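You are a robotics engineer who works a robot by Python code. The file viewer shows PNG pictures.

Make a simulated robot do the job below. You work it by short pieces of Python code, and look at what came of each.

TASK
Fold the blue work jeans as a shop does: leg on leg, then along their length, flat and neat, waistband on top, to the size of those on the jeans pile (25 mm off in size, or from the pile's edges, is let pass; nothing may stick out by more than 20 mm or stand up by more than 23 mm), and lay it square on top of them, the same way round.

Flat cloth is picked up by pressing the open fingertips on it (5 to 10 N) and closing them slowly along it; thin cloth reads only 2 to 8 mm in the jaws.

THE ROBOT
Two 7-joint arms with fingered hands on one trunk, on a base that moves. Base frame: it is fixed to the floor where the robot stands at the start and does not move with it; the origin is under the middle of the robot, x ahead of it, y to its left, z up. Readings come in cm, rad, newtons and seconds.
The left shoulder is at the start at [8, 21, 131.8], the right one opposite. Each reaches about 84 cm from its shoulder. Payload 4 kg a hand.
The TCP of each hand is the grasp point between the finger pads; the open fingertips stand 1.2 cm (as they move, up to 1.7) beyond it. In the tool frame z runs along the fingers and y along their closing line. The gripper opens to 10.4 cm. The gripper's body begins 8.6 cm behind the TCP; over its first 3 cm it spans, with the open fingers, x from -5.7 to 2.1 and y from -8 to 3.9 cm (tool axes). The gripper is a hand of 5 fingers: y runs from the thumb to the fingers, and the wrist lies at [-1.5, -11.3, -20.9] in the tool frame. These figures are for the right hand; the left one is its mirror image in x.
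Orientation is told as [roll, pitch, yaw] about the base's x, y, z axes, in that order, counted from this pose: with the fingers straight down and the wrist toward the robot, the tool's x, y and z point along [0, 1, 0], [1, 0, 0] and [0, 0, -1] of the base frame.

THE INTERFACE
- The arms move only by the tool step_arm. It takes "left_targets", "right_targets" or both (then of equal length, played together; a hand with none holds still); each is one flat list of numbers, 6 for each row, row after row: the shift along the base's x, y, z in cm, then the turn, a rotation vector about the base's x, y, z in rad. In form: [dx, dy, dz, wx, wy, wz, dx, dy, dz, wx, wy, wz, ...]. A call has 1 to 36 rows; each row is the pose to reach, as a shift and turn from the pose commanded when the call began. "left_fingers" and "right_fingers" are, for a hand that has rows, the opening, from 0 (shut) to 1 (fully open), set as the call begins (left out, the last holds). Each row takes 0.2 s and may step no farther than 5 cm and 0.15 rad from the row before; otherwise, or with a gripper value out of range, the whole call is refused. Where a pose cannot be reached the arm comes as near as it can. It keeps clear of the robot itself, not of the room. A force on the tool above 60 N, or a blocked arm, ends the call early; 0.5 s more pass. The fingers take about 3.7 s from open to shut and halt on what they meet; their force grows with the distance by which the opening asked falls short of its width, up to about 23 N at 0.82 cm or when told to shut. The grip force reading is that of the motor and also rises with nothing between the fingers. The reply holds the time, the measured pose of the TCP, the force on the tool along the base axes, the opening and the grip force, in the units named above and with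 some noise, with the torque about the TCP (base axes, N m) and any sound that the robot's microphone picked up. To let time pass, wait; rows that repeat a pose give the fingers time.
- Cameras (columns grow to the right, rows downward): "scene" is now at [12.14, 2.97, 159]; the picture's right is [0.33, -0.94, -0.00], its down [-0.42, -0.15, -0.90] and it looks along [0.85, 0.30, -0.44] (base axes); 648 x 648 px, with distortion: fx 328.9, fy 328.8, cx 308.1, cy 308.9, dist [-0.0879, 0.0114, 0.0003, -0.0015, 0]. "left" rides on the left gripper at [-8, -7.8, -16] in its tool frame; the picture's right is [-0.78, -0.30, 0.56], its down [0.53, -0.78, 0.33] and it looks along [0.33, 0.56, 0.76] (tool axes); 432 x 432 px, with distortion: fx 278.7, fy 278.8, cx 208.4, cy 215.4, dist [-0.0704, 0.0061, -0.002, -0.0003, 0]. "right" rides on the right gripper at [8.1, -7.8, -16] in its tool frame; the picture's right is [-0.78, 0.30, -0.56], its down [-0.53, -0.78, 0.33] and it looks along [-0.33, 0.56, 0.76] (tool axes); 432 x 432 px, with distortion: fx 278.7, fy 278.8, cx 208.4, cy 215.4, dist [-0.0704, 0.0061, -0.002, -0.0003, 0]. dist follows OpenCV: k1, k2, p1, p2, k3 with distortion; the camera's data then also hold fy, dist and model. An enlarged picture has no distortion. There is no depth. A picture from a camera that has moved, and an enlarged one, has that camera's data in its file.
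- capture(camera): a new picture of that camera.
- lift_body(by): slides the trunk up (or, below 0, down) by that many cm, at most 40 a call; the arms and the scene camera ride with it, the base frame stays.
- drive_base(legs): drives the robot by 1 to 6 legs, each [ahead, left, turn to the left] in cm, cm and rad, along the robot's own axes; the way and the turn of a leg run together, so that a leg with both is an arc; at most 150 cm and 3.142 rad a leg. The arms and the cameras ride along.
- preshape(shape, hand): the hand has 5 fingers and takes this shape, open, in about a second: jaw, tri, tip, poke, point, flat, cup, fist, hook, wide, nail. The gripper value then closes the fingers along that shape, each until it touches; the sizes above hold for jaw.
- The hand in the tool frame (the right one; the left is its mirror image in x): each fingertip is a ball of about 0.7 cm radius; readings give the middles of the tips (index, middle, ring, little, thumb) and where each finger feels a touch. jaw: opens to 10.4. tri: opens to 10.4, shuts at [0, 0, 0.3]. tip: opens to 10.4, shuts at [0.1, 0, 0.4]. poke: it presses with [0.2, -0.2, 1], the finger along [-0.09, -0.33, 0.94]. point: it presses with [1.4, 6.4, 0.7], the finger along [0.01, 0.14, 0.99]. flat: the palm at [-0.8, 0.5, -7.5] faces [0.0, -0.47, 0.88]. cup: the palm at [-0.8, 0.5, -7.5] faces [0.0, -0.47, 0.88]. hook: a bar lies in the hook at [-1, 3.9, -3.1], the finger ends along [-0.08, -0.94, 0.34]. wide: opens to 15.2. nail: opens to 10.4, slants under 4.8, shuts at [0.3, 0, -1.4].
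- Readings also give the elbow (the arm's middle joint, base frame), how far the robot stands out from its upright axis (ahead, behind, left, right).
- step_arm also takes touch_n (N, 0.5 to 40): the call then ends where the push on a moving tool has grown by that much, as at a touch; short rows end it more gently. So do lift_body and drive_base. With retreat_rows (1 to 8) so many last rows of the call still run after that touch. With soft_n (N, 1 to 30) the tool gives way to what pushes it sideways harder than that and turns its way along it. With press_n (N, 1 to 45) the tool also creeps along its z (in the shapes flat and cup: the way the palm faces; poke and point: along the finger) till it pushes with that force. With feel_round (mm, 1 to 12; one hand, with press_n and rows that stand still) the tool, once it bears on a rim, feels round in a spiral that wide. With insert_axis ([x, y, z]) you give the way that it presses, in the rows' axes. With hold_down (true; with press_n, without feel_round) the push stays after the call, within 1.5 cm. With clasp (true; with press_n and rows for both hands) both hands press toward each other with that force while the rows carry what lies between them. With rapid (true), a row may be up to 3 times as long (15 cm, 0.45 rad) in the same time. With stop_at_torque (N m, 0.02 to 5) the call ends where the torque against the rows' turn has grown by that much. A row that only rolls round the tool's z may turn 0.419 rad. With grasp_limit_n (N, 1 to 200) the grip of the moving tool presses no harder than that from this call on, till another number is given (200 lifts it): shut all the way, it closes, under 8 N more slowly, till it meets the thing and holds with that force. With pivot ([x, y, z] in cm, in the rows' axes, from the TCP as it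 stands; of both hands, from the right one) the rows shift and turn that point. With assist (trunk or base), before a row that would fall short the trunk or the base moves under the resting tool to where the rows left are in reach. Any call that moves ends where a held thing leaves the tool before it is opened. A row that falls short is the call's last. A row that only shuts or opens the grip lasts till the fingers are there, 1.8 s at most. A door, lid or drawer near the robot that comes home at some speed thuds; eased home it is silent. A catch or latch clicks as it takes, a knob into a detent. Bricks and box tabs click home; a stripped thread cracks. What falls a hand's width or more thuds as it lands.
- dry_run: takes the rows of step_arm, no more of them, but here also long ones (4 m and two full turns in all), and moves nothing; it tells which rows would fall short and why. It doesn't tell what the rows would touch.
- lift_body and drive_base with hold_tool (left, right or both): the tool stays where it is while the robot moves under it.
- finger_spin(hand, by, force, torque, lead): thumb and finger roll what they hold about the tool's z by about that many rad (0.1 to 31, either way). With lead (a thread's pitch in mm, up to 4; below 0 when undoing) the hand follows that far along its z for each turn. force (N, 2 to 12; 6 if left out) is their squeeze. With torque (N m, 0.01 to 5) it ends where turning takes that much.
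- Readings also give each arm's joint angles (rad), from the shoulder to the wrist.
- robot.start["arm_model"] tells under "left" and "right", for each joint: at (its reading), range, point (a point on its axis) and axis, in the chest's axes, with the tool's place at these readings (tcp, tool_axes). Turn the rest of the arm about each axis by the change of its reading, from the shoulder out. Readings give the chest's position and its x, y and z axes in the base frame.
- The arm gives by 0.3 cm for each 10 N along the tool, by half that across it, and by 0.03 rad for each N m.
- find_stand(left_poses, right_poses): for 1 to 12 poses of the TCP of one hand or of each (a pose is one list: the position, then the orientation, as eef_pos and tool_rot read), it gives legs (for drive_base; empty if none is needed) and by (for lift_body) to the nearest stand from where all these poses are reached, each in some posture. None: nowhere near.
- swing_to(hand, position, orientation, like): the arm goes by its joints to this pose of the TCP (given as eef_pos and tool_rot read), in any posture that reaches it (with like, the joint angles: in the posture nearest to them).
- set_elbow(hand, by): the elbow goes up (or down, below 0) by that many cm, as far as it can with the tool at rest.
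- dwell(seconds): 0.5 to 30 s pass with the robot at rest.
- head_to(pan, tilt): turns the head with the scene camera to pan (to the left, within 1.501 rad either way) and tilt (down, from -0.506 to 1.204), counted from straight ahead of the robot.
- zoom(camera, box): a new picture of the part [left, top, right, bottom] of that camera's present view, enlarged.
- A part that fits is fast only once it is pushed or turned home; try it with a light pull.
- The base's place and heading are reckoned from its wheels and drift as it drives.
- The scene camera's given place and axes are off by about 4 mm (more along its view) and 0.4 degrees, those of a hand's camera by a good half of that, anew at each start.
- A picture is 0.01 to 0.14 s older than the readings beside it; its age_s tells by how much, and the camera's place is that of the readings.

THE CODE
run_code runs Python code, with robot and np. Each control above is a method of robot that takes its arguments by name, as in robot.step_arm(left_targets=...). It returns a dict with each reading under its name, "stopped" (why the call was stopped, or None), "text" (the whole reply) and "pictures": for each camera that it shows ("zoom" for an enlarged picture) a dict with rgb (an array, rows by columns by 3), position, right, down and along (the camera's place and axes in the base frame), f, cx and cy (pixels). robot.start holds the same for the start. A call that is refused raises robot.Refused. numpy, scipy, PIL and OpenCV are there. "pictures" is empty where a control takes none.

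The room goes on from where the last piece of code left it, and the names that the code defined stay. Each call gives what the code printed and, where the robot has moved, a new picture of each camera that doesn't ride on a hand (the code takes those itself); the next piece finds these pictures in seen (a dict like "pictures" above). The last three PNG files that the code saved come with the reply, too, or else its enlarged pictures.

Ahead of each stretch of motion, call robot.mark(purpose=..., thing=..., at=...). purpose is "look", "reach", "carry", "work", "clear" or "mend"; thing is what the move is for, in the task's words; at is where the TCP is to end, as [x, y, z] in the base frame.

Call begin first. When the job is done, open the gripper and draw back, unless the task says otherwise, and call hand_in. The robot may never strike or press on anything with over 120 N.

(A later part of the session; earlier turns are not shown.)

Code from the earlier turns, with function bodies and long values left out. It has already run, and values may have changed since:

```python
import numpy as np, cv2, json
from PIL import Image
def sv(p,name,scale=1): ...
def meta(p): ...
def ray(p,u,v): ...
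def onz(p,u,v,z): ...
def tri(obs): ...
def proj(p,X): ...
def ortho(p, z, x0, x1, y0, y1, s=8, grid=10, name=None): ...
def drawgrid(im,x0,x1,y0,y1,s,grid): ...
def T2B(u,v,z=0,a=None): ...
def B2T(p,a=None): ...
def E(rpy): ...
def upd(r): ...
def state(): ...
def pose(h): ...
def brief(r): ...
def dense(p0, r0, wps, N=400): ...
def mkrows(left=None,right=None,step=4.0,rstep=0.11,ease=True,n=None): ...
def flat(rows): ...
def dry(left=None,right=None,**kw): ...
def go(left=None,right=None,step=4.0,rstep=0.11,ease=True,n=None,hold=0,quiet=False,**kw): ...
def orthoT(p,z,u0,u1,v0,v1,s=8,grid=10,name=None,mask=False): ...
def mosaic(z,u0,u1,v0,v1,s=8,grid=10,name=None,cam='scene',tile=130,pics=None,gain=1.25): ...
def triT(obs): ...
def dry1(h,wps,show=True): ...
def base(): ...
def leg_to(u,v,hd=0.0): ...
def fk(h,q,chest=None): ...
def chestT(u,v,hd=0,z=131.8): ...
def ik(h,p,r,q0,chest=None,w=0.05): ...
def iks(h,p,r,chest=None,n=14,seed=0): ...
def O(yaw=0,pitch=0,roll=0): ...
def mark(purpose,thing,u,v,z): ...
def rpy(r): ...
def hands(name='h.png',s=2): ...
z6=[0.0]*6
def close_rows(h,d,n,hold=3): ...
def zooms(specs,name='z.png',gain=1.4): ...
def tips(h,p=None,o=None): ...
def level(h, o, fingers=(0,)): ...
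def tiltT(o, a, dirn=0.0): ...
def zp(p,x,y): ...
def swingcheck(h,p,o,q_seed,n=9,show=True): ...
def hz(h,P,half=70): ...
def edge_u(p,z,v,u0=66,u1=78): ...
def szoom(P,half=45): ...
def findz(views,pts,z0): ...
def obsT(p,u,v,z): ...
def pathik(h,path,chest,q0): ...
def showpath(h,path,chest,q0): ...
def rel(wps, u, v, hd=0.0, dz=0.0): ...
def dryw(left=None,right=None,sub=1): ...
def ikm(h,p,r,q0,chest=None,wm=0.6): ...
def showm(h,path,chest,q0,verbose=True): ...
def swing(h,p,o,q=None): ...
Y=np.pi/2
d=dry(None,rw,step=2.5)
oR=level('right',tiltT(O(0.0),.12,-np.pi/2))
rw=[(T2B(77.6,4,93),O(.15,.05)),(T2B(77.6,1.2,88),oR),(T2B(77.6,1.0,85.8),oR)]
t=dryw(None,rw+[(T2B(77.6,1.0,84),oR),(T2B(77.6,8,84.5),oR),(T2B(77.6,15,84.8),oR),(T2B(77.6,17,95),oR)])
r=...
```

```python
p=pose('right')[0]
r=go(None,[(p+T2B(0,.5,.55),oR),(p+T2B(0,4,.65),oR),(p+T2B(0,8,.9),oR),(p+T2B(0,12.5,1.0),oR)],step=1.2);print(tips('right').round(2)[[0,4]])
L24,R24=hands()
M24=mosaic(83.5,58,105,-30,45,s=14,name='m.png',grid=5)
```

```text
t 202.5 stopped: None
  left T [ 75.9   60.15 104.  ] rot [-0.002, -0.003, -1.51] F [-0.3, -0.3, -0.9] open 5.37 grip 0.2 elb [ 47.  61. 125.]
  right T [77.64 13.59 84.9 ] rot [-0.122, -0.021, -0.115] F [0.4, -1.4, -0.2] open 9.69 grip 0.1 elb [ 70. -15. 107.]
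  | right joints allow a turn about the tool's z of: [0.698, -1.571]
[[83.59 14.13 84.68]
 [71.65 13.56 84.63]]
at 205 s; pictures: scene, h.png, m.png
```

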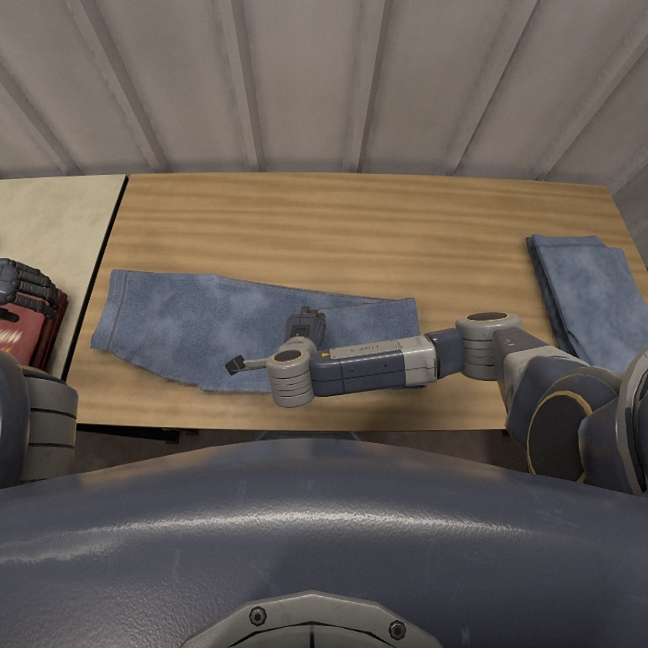

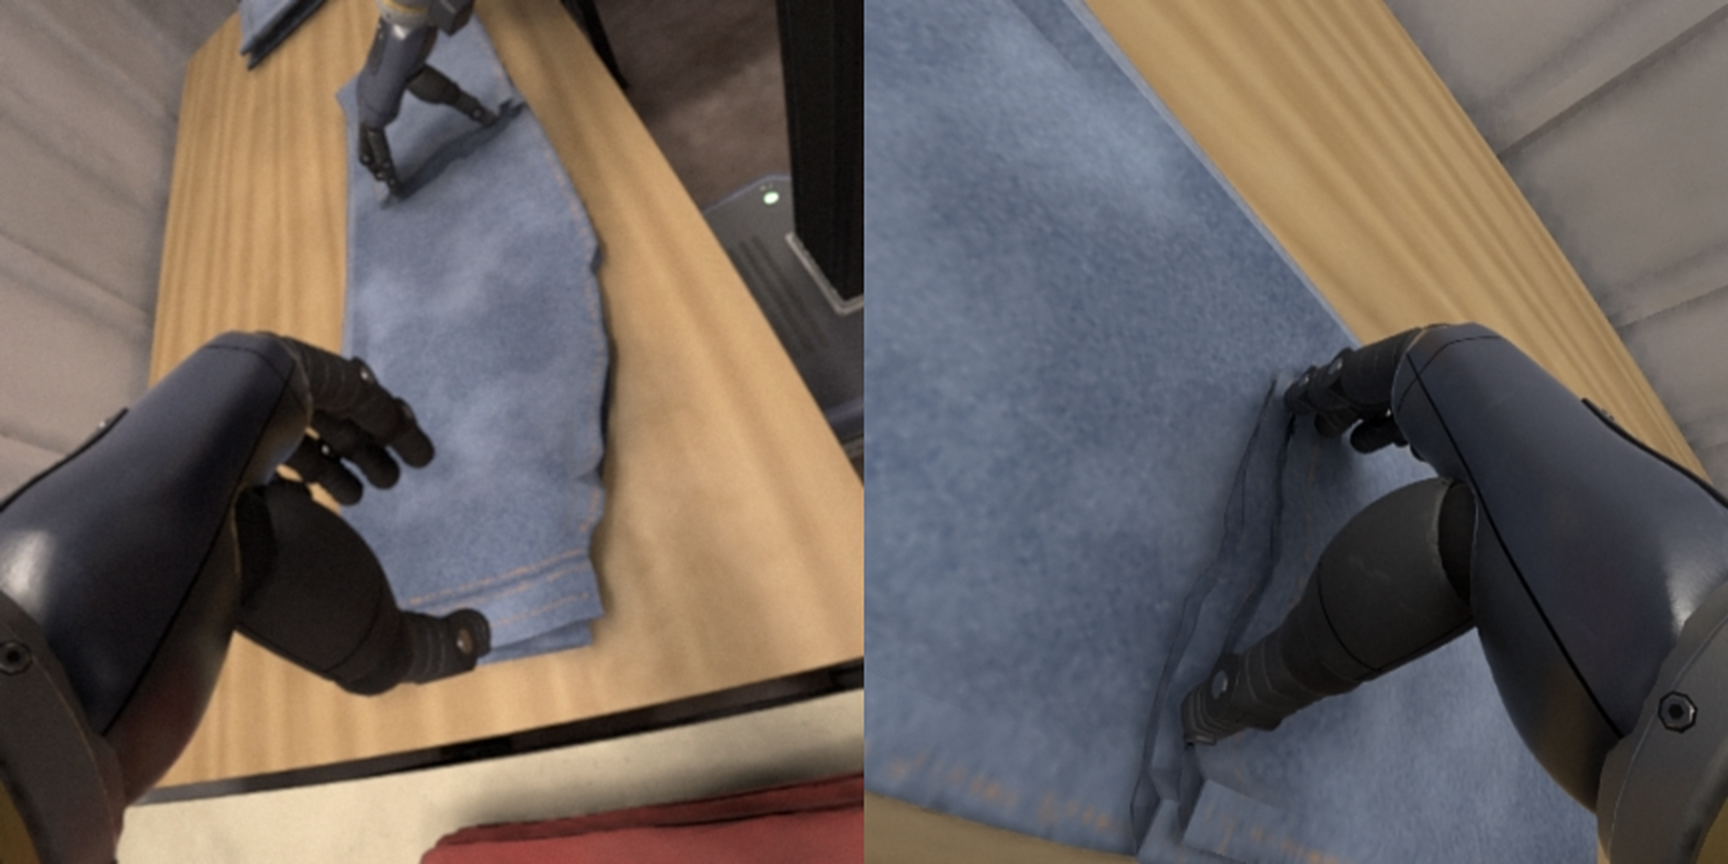

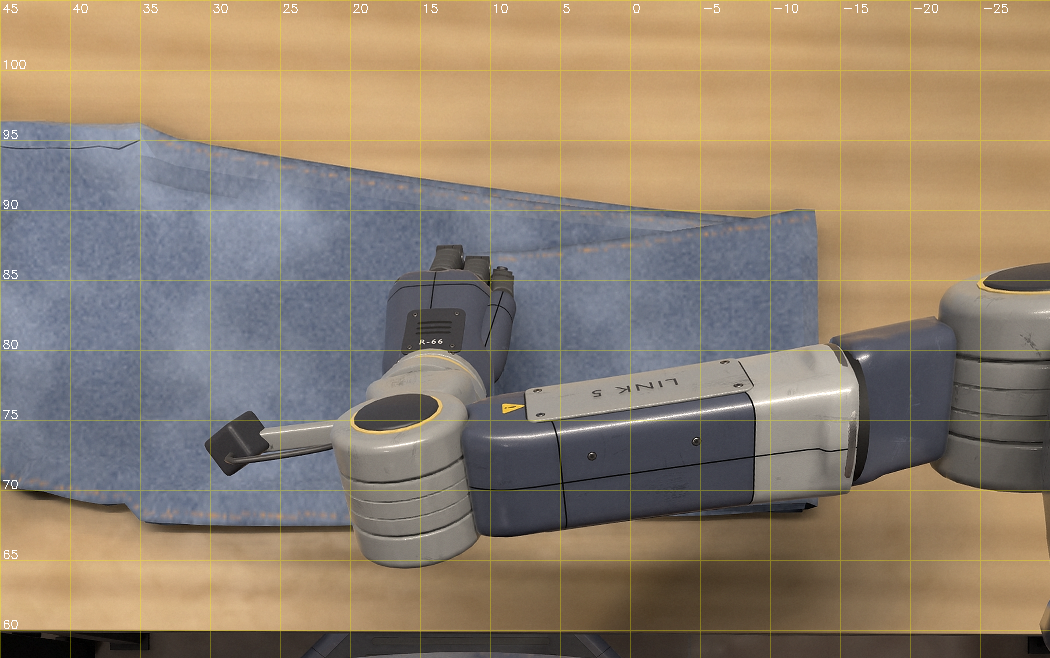

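```python
mark("reach","waistband of the jeans",85.6,57.2,83.7)
oL=level('left',O(-Y),fingers=(0,1))
rw=[(T2B(77.6,14.5,90),oR),(T2B(78,2,100),O(.5,0)),(T2B(76,-22,104),O(1.1)),(T2B(74,-36,104),O(1.3))]
lw=[(T2B(80,59,99),oL),(T2B(84.5,57.6,93),oL),(T2B(85.6,57.2,88),oL),(T2B(85.6,57.2,86),oL)]
d=dry(lw,rw)
if 'every row is in reach' in d['text']: r=go(lw,rw);print(r['left_joint angles'],r['right_joint angles'],tips('left').round(2))
L25,R25=hands()
M25=mosaic(83.3,58,105,-30,70,s=14,name='m.png',grid=5)
a=orthoT(L25,82.9,70,102,45,70,s=22,grid=5,name='h2.png')
```

```text
19 rows: every row is in reach
left fingertips at the last pose, as now bent (base frame): [[90.4, 44.2, 85.7], [92.0, 43.9, 85.7], [93.6, 43.7, 86.1], [95.2, 43.4, 87.3], [91.7, 51.1, 85.6]]
right fingertips at the last pose, as now bent (base frame): [[71.2, -38.2, 103.7], [72.7, -38.9, 103.6], [74.3, -39.4, 104.0], [75.6, -40.2, 106.0], [67.3, -49.5, 103.8]]
t 210.7 stopped: None
  left T [85.55 57.19 86.02] rot [0.002, -0.023, -1.681] F [1.3, -0.6, 0.4] open 5.37 grip 0.0 elb [ 61.  59. 118.]
  right T [ 73.94 -36.01 103.93] rot [0.0, 0.002, 1.194] F [-0.6, -0.5, 0.9] open 9.69 grip 0.0 elb [ 45. -38. 134.]
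  | left joints allow a turn about the tool's z of: [1.047, -1.571]
  | right joints allow a turn about the tool's z of: [0.175, -1.745]
[1.236, 1.073, -1.613, 0.717, 1.85, -1.517, -2.159] [1.822, 1.628, -1.892, 1.429, 2.323, -1.41, -1.874] [[84.99 53.75 85.71]
 [86.69 53.7  85.65]
 [88.21 53.66 86.06]
 [89.84 53.45 87.29]
 [85.55 60.82 85.65]]
at 213 s; pictures: scene, h.png, m.png, h2.png
```

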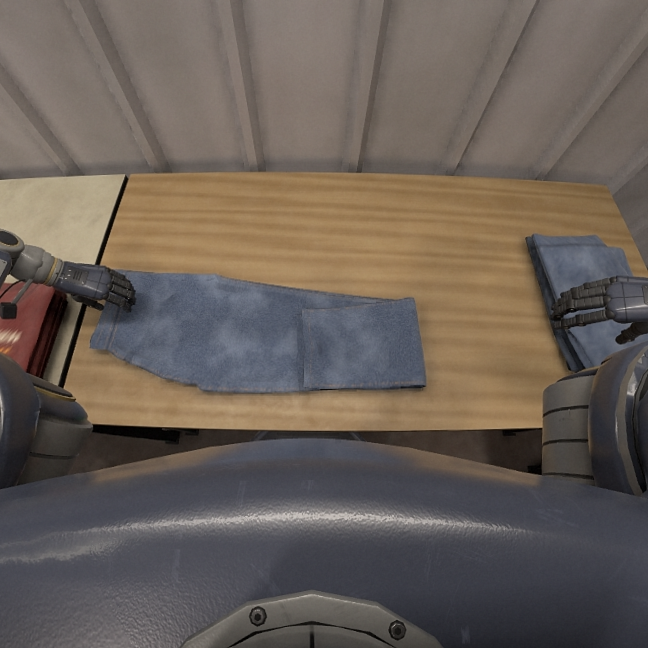

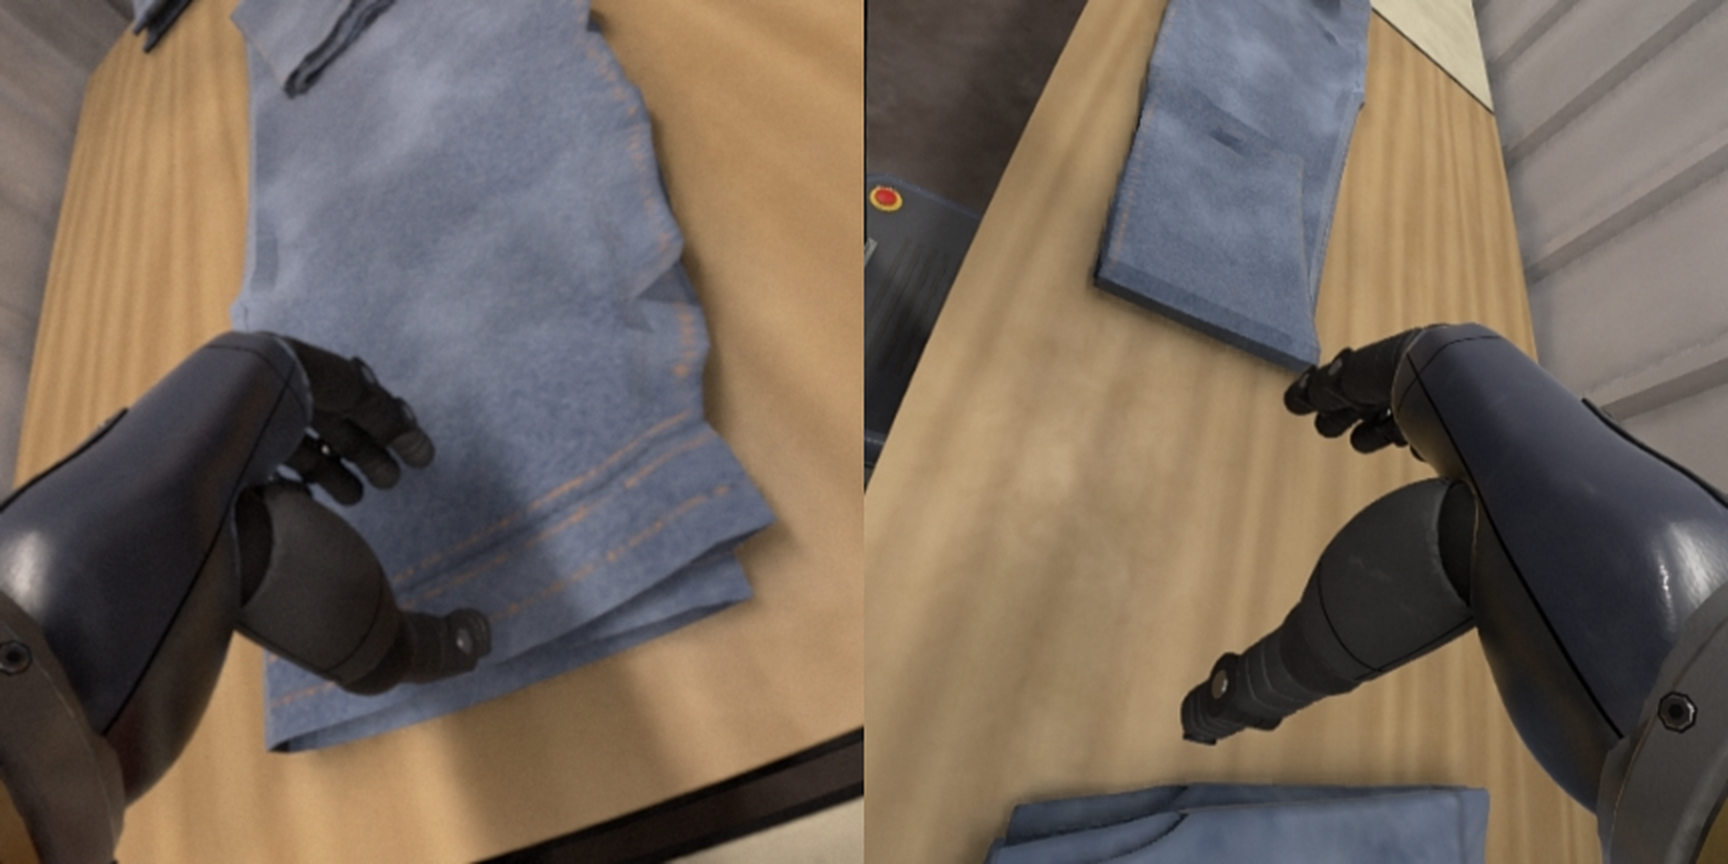

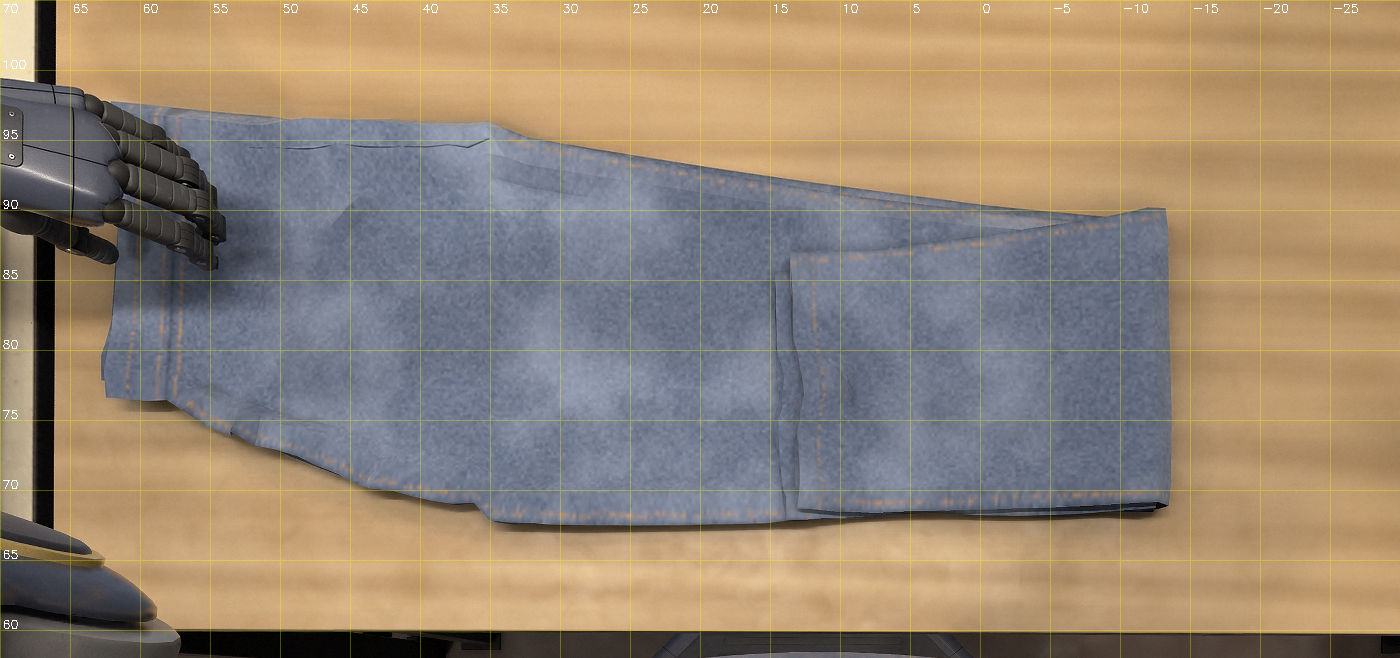

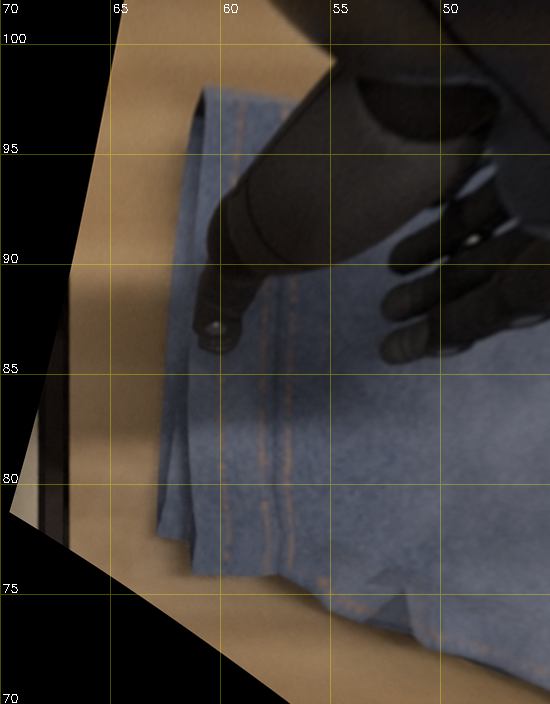

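```python
r=go([(T2B(85.6,56.9,85.0),oL),(T2B(85.6,56.9,83.0),oL)],None,step=.35,ease=False,touch_n=5);print(tips('left').round(2))
za=robot.zoom(camera='left',box=[130,170,330,370])['pictures']['zoom']
mark("work","pinch the waistband",85.6,54.4,83.7)
r=upd(robot.step_arm(left_targets=z6*4,press_n=7));brief(r);print(tips('left').round(2))
r=upd(robot.step_arm(**flat({'left_targets':close_rows('left',2.4,9,4)}),left_fingers=0,press_n=7,grasp_limit_n=12));brief(r);print(tips('left').round(2))
zb=robot.zoom(camera='left',box=[120,150,380,410])['pictures']['zoom']
Image.fromarray(np.clip(np.hstack([za['rgb'],zb['rgb']])*1.8,0,255).astype(np.uint8)).resize((1400,700),Image.BICUBIC).save('z1.png')
M26=mosaic(83.3,58,105,-30,70,s=14,name='m.png',grid=5)
```

```text
t 217.5 stopped: stopped in row 9 (left hand): the force on the tool changed by as much as was asked; the commanded pose now lies on the row's line, as far along as the tool got
  left T [85.63 57.03 83.8 ] rot [0.002, -0.019, -1.681] F [1.4, -0.9, 1.3] open 5.43 grip 0.1 elb [ 62.  58. 117.]
  right T [ 73.97 -36.02 103.97] rot [0.0, 0.002, 1.194] F [-1.9, -0.8, 0.9] open 9.69 grip 0.0 elb [ 45. -38. 134.]
  | left joints allow a turn about the tool's z of: [1.047, -1.571]
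  | stopped in row 9 (left hand): the force on the tool changed by as much as was asked; the commanded pose now lies on the row's line, as far along as the tool got
[[85.07 53.6  83.47]
 [86.77 53.55 83.42]
 [88.29 53.5  83.82]
 [89.91 53.3  85.06]
 [85.66 60.68 83.54]]
t 218.7 stopped: None
  left T [85.61 57.   83.73] rot [0.003, -0.017, -1.679] F [0.4, -0.1, 8.8] open 5.51 grip 0.0 elb [ 62.  58. 117.]
  right T [ 73.92 -36.08 103.96] rot [0.0, 0.0, 1.194] F [-2.0, -0.9, 0.9] open 9.69 grip 0.0 elb [ 45. -38. 134.]
  | left joints allow a turn about the tool's z of: [1.047, -1.571]
[[85.06 53.57 83.4 ]
 [86.71 53.66 83.43]
 [88.28 53.48 83.75]
 [89.9  53.27 84.99]
 [85.6  60.68 83.33]]
t 221.8 stopped: None
  left T [85.64 54.68 83.75] rot [0.003, -0.016, -1.679] F [1.9, 3.2, 7.6] open 0.24 grip 12.1 elb [ 61.  58. 116.]
  right T [ 73.93 -36.06 103.98] rot [0.0, 0.002, 1.194] F [-1.9, -0.7, 0.9] open 9.69 grip 0.1 elb [ 45. -38. 134.]
  | left joints allow a turn about the tool's z of: [1.222, -1.396]
[[85.03 55.01 83.48]
 [86.64 54.78 83.36]
 [88.37 54.79 83.68]
 [89.95 54.43 85.02]
 [85.62 57.01 83.42]]
at 224 s; pictures: scene, z1.png, m.png
```

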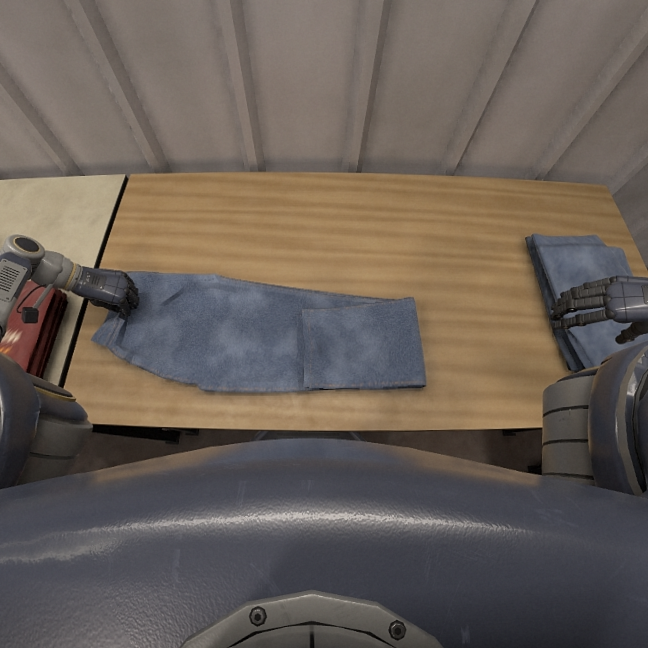

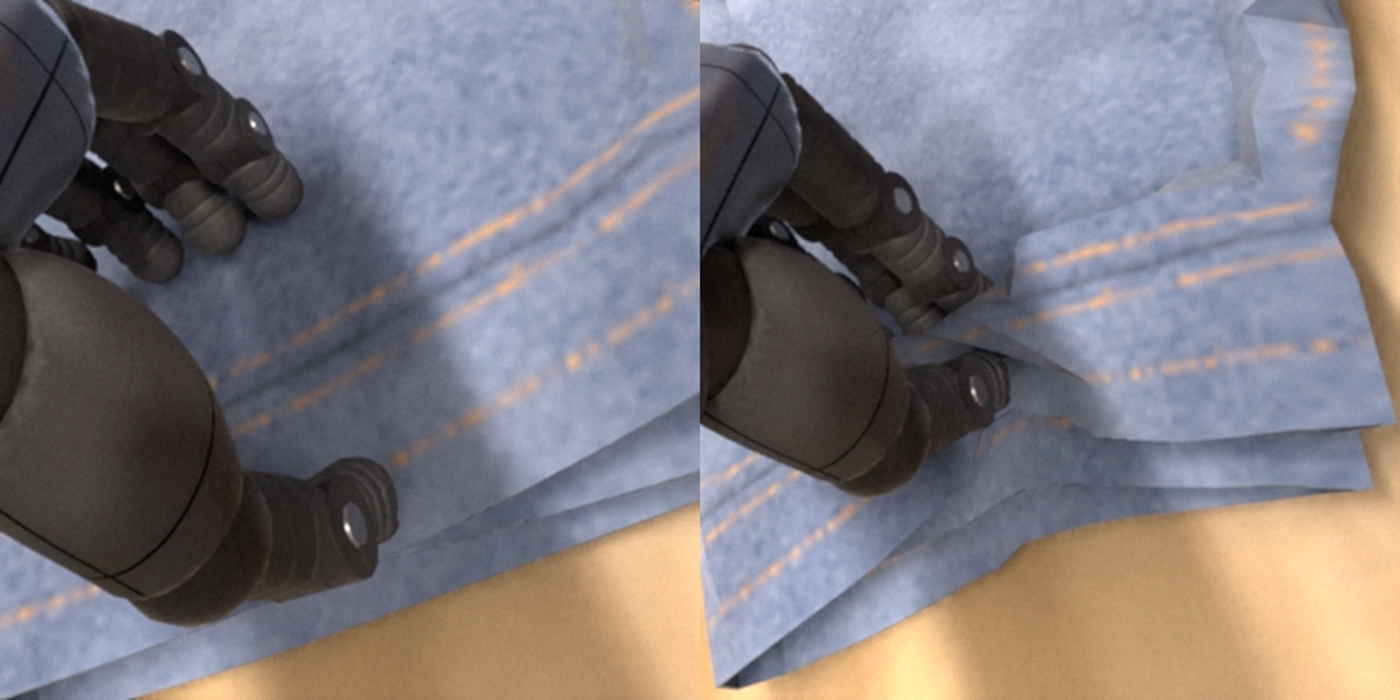

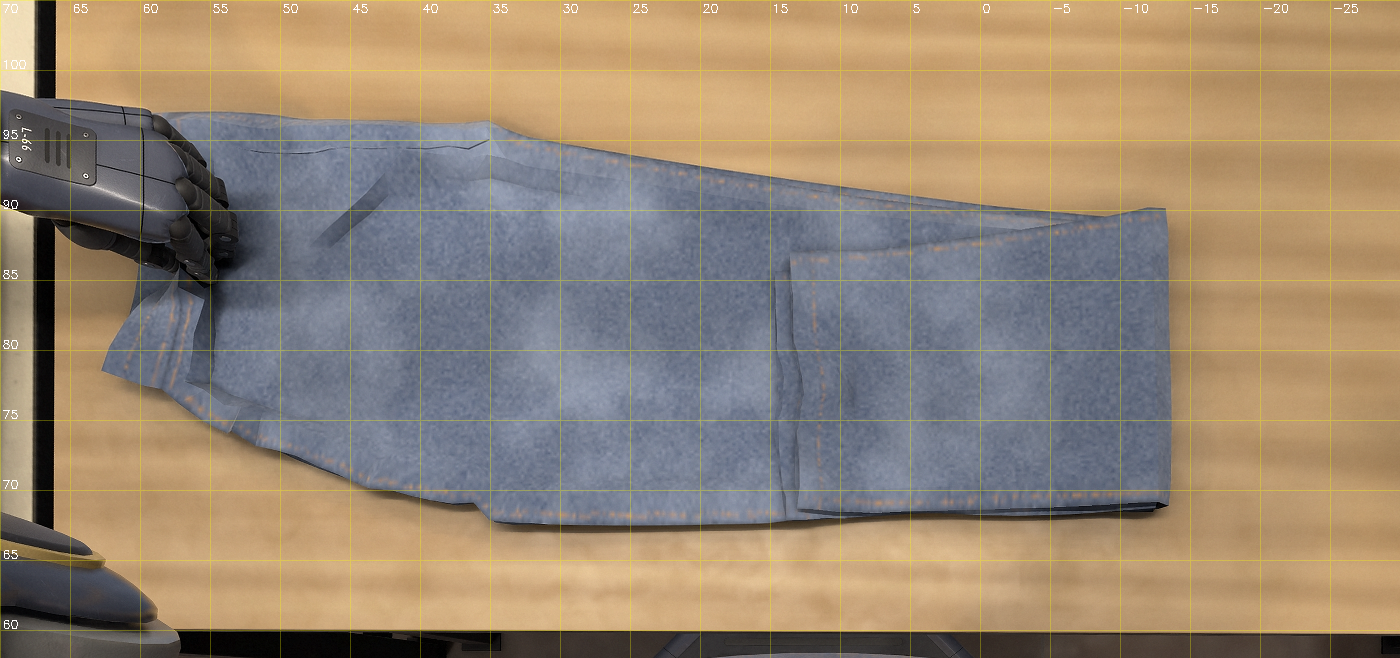

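```python
mark("work","fold the waist third over",85.6,50.5,90.5)
r=go([(T2B(85.6,53.8,86.5),O(-Y,0)),(T2B(85.6,50.5,90.5),O(-Y,.03))],None,step=1.5);print(tips('left').round(2))
L27,R27=hands()
zooms([('scene',[60,250,220,410]),('left',[110,140,402,432])],'z2.png',gain=1.6);
```

```text
t 226.3 stopped: None
  left T [85.56 50.39 90.19] rot [-0.002, 0.028, -1.686] F [1.4, 0.4, -1.5] open 0.0 grip 11.8 elb [ 58.  59. 118.]
  right T [ 73.95 -36.03 103.99] rot [0.0, 0.002, 1.194] F [-1.8, -0.8, 1.0] open 9.69 grip 0.0 elb [ 45. -38. 134.]
  | left joints allow a turn about the tool's z of: [1.745, -3.491]
[[84.9  50.59 89.96]
 [86.73 50.55 89.75]
 [88.29 50.47 90.11]
 [89.87 50.05 91.42]
 [85.6  52.46 89.92]]
at 228 s; pictures: scene, h.png, z2.png
```

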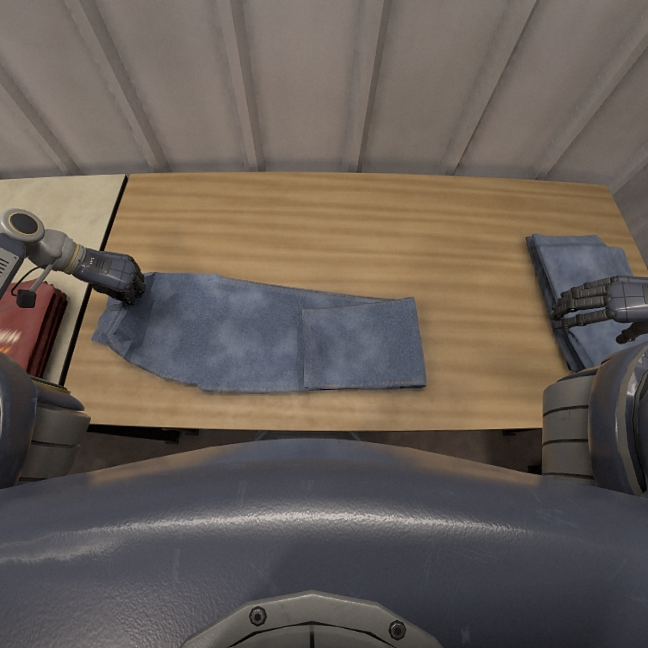

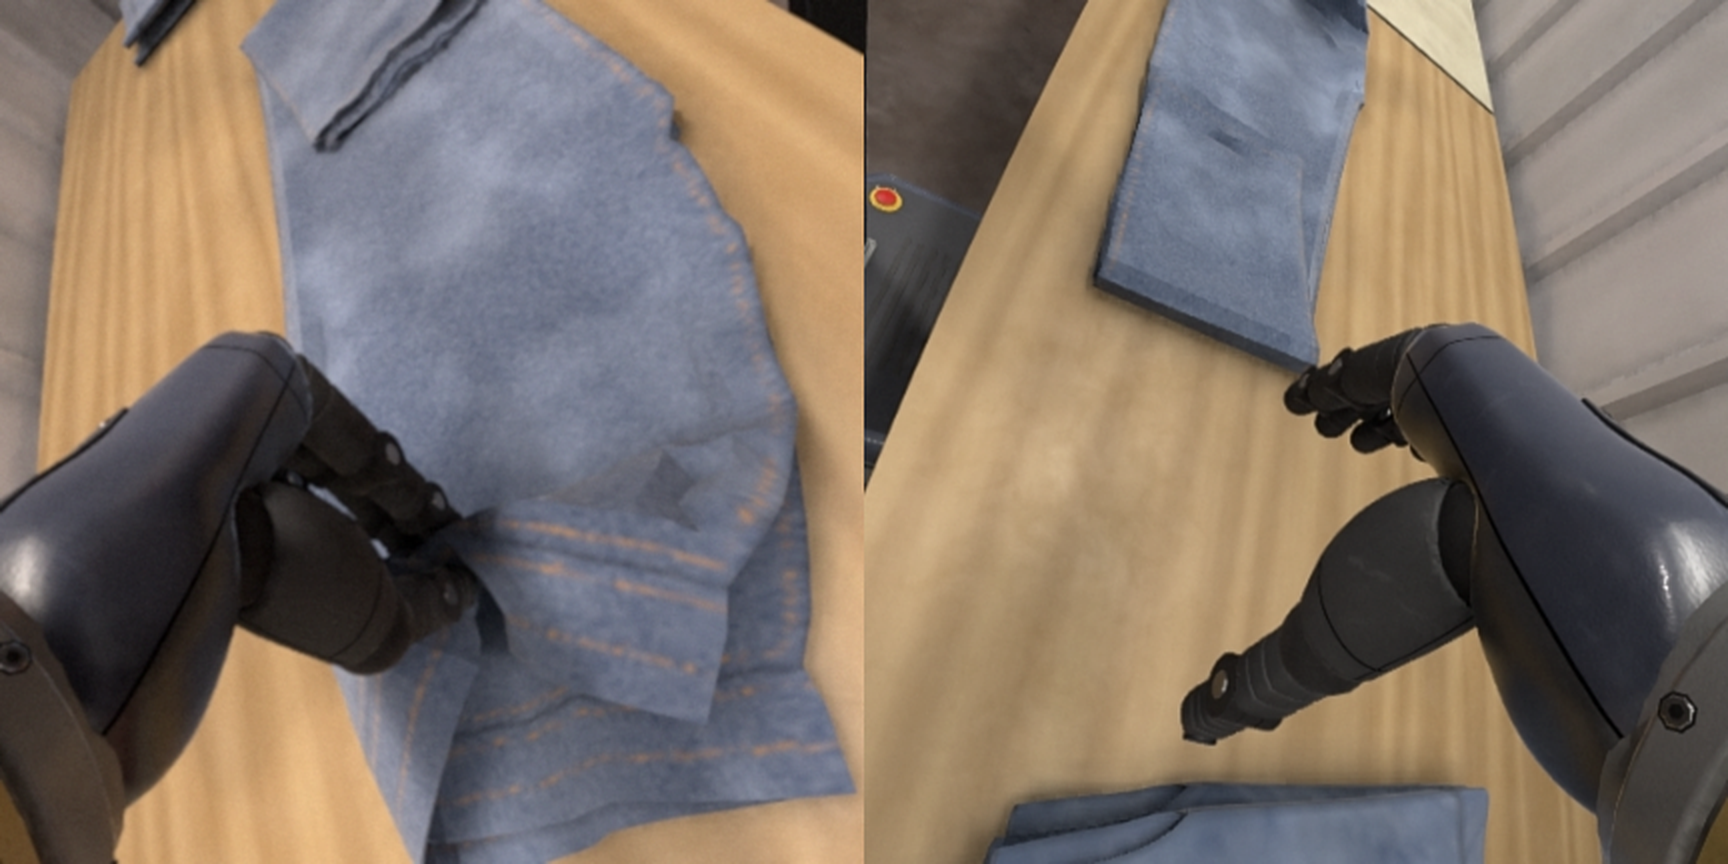

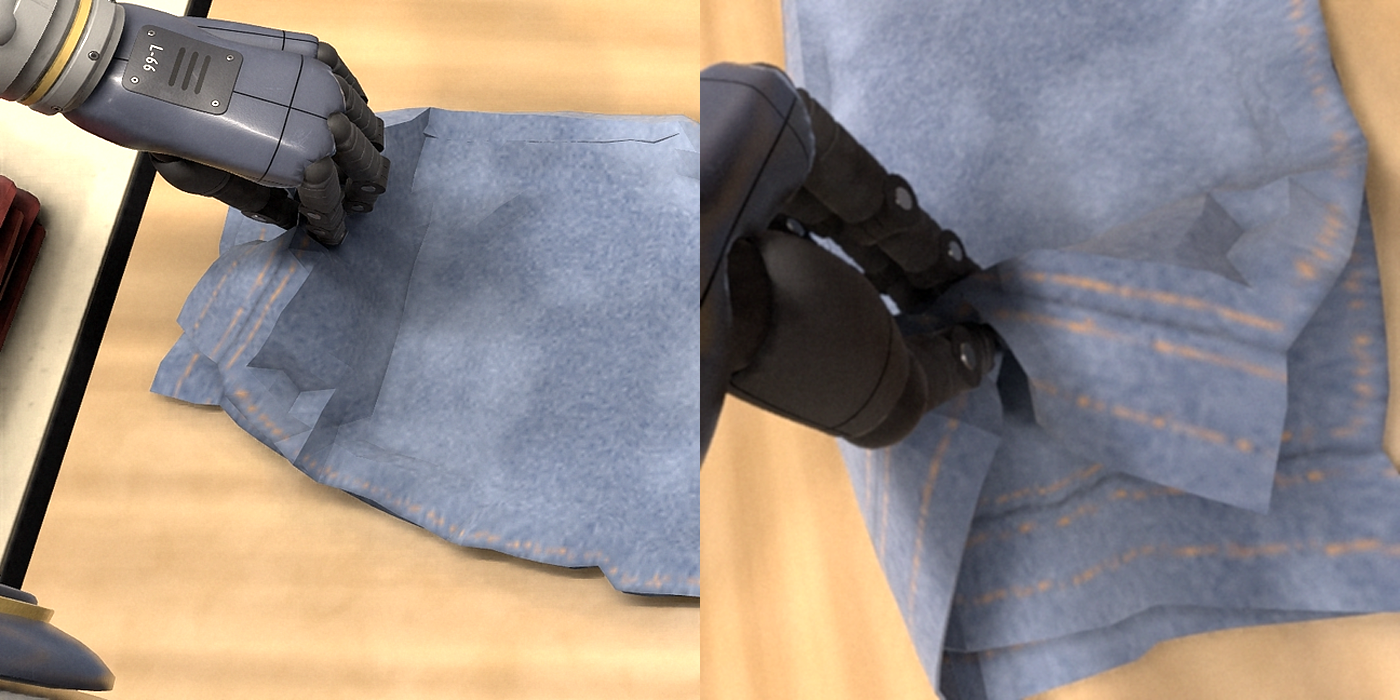

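```python
print(B2T(pose('left')[0]).round(2))
mark("mend","waistband, only its upper half was pinched",85.6,57.4,84.6)
r=go([(T2B(85.6,53.8,86.5),O(-Y,0)),(T2B(85.6,54.9,84.2),oL)],None,step=1.6)
r=go([(T2B(85.6,56.5,84.25),oL),(T2B(85.6,57.4,84.6),oL)],None,n=15,left_fingers=.83);print(tips('left').round(2))
L28,R28=hands()
a=orthoT(L28,82.7,70,102,42,70,s=22,grid=5);Image.fromarray(np.clip(a*1.6,0,255).astype(np.uint8)).save('h2.png')
M28=mosaic(83.3,58,105,-30,70,s=14,name='m.png',grid=5)
```

```text
[85.56 50.39 90.19]
t 229.8 stopped: None
  left T [85.64 54.8  84.34] rot [0.007, -0.026, -1.679] F [-0.7, -2.6, 2.0] open 0.0 grip 11.9 elb [ 60.  58. 116.]
  right T [ 73.94 -36.08 103.95] rot [0.0, 0.0, 1.192] F [-2.0, -1.1, 1.2] open 9.69 grip 0.0 elb [ 45. -38. 134.]
  | left joints allow a turn about the tool's z of: [1.222, -1.396]
t 233.9 stopped: None
  left T [85.57 57.5  84.49] rot [0.005, -0.017, -1.679] F [0.9, -1.6, -0.9] open 8.72 grip 0.1 elb [ 61.  58. 117.]
  right T [ 73.95 -36.02 103.98] rot [0.0, 0.002, 1.194] F [-2.2, -1.0, 1.3] open 9.69 grip 0.1 elb [ 45. -38. 134.]
  | left joints allow a turn about the tool's z of: [1.047, -1.571]
[[85.   52.55 84.17]
 [86.7  52.56 84.2 ]
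 [88.32 52.45 84.59]
 [89.71 52.55 86.1 ]
 [85.57 62.72 84.17]]
at 236 s; pictures: scene, h.png, h2.png, m.png
```

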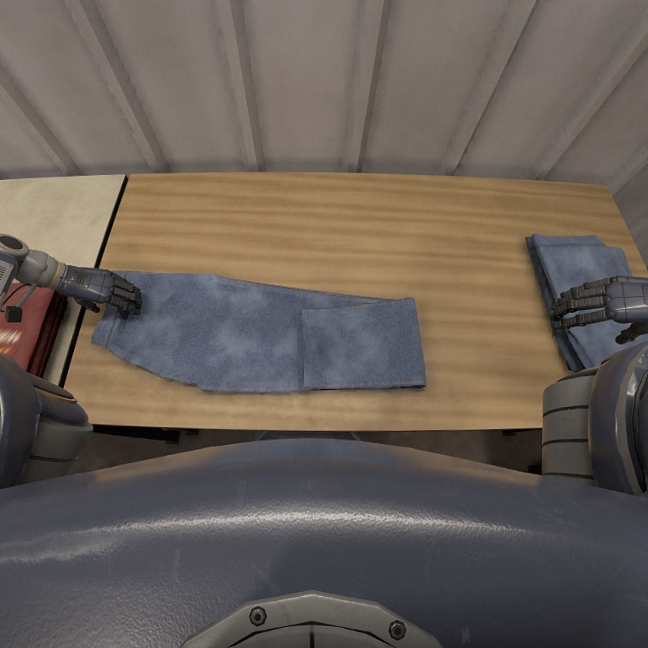

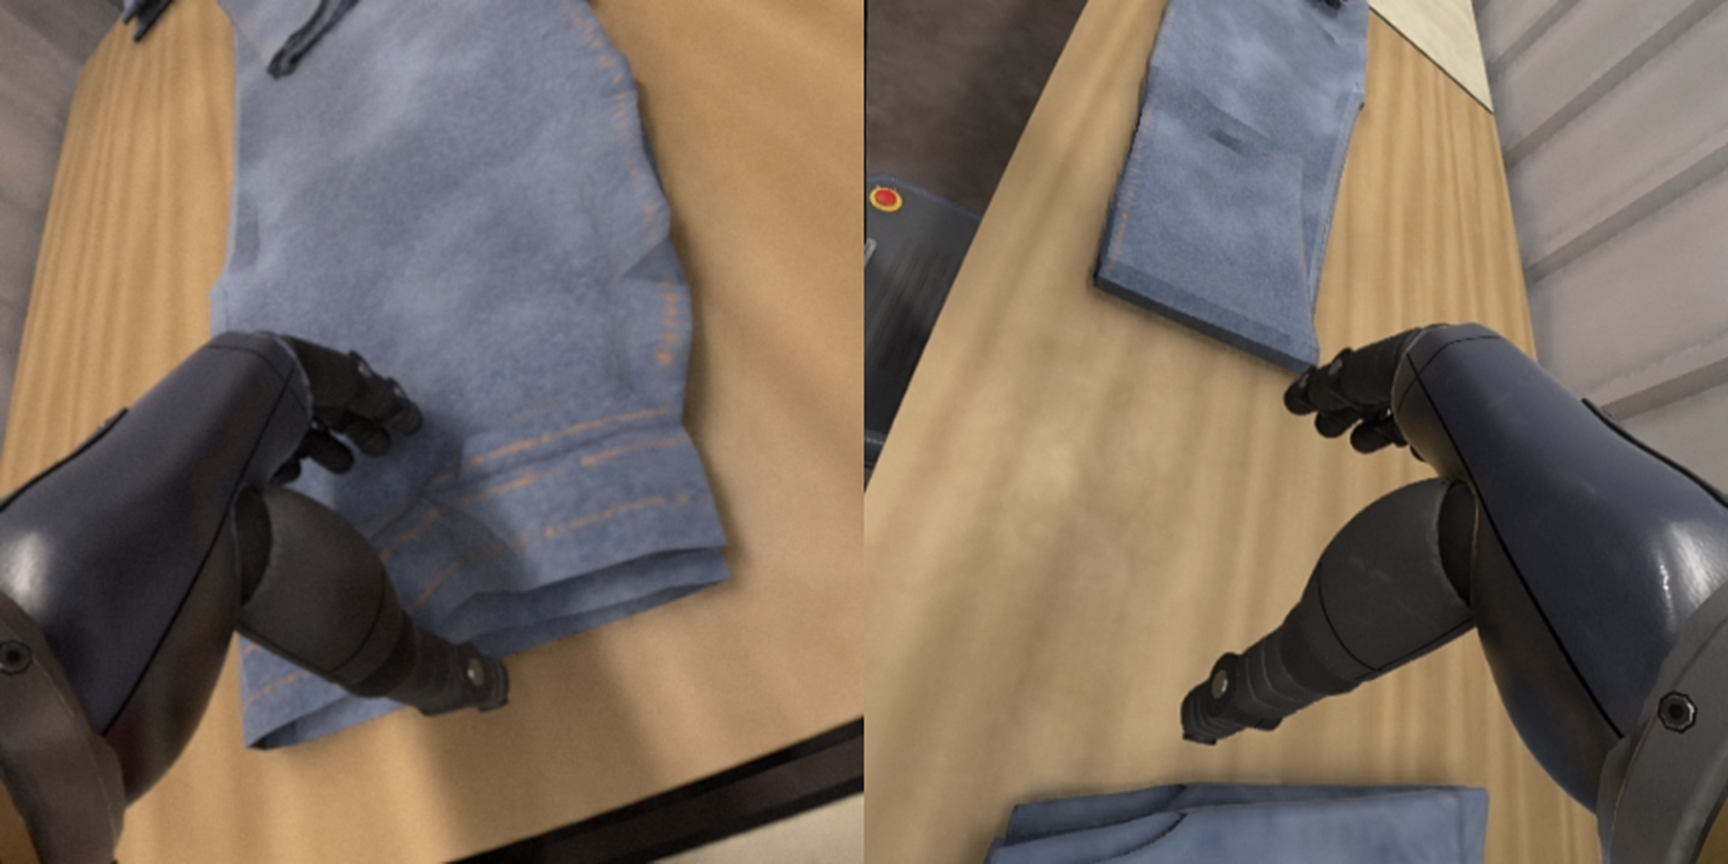

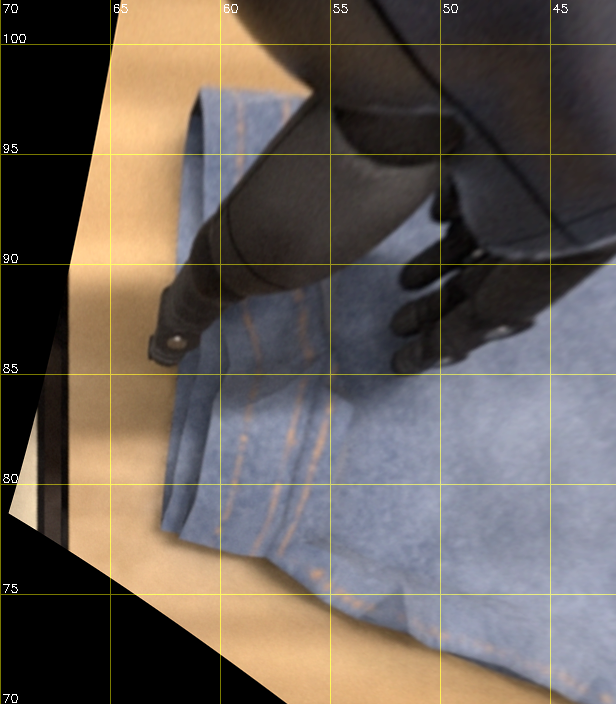

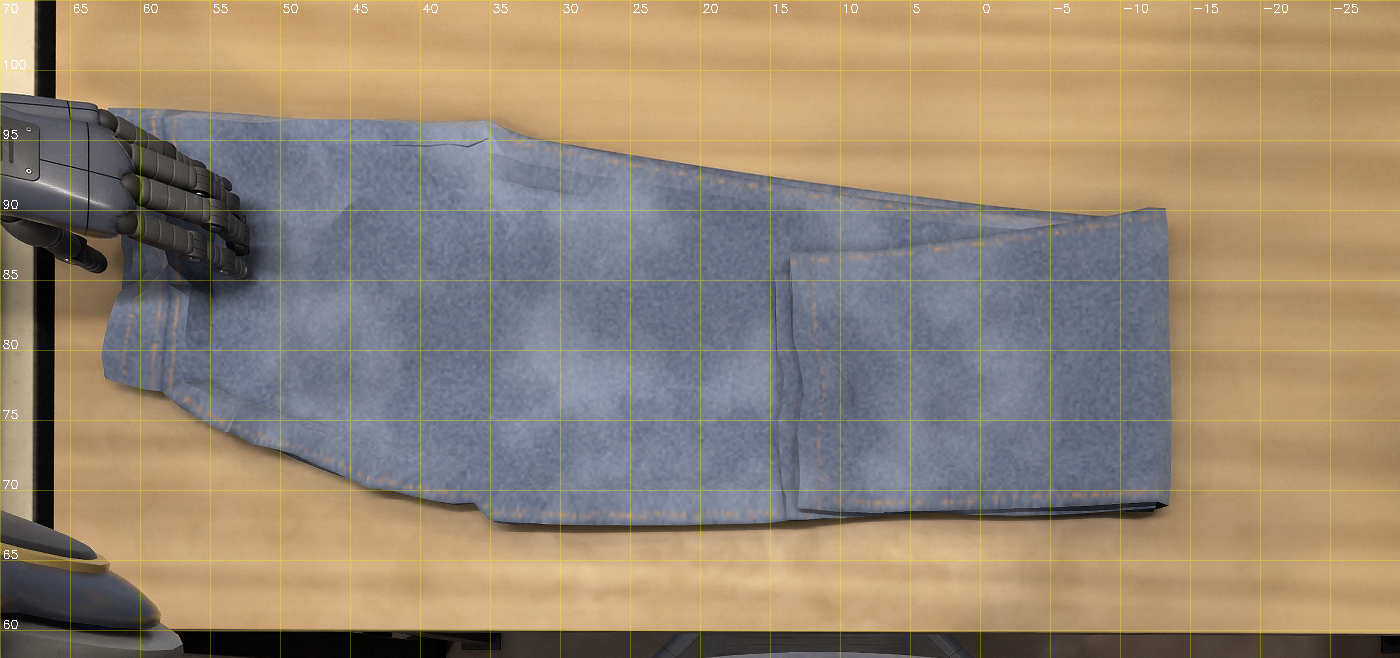

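```python
print(pose('left'), base())
print(tips('left'))
L,R=hands()
```

```text
(array([91.37, 47.76, 84.49]), Rotation.from_matrix(array([[-0.10797705,  0.99414844, -0.00313497],
                            [-0.99400804, -0.10790681,  0.01743951],
                            [ 0.01699918,  0.00499926,  0.99984301]]))) (np.float64(46.51484368742711), np.float64(11.717137736419346), 0.007000000000000006)
[[84.99565021 52.55460242 84.17108919]
 [86.69552535 52.55814042 84.19958479]
 [88.32380603 52.44768066 84.58971382]
 [89.70611471 52.54577038 86.09523735]
 [85.56653857 62.7171162  84.17130038]]
at 239 s; pictures: h.png
```

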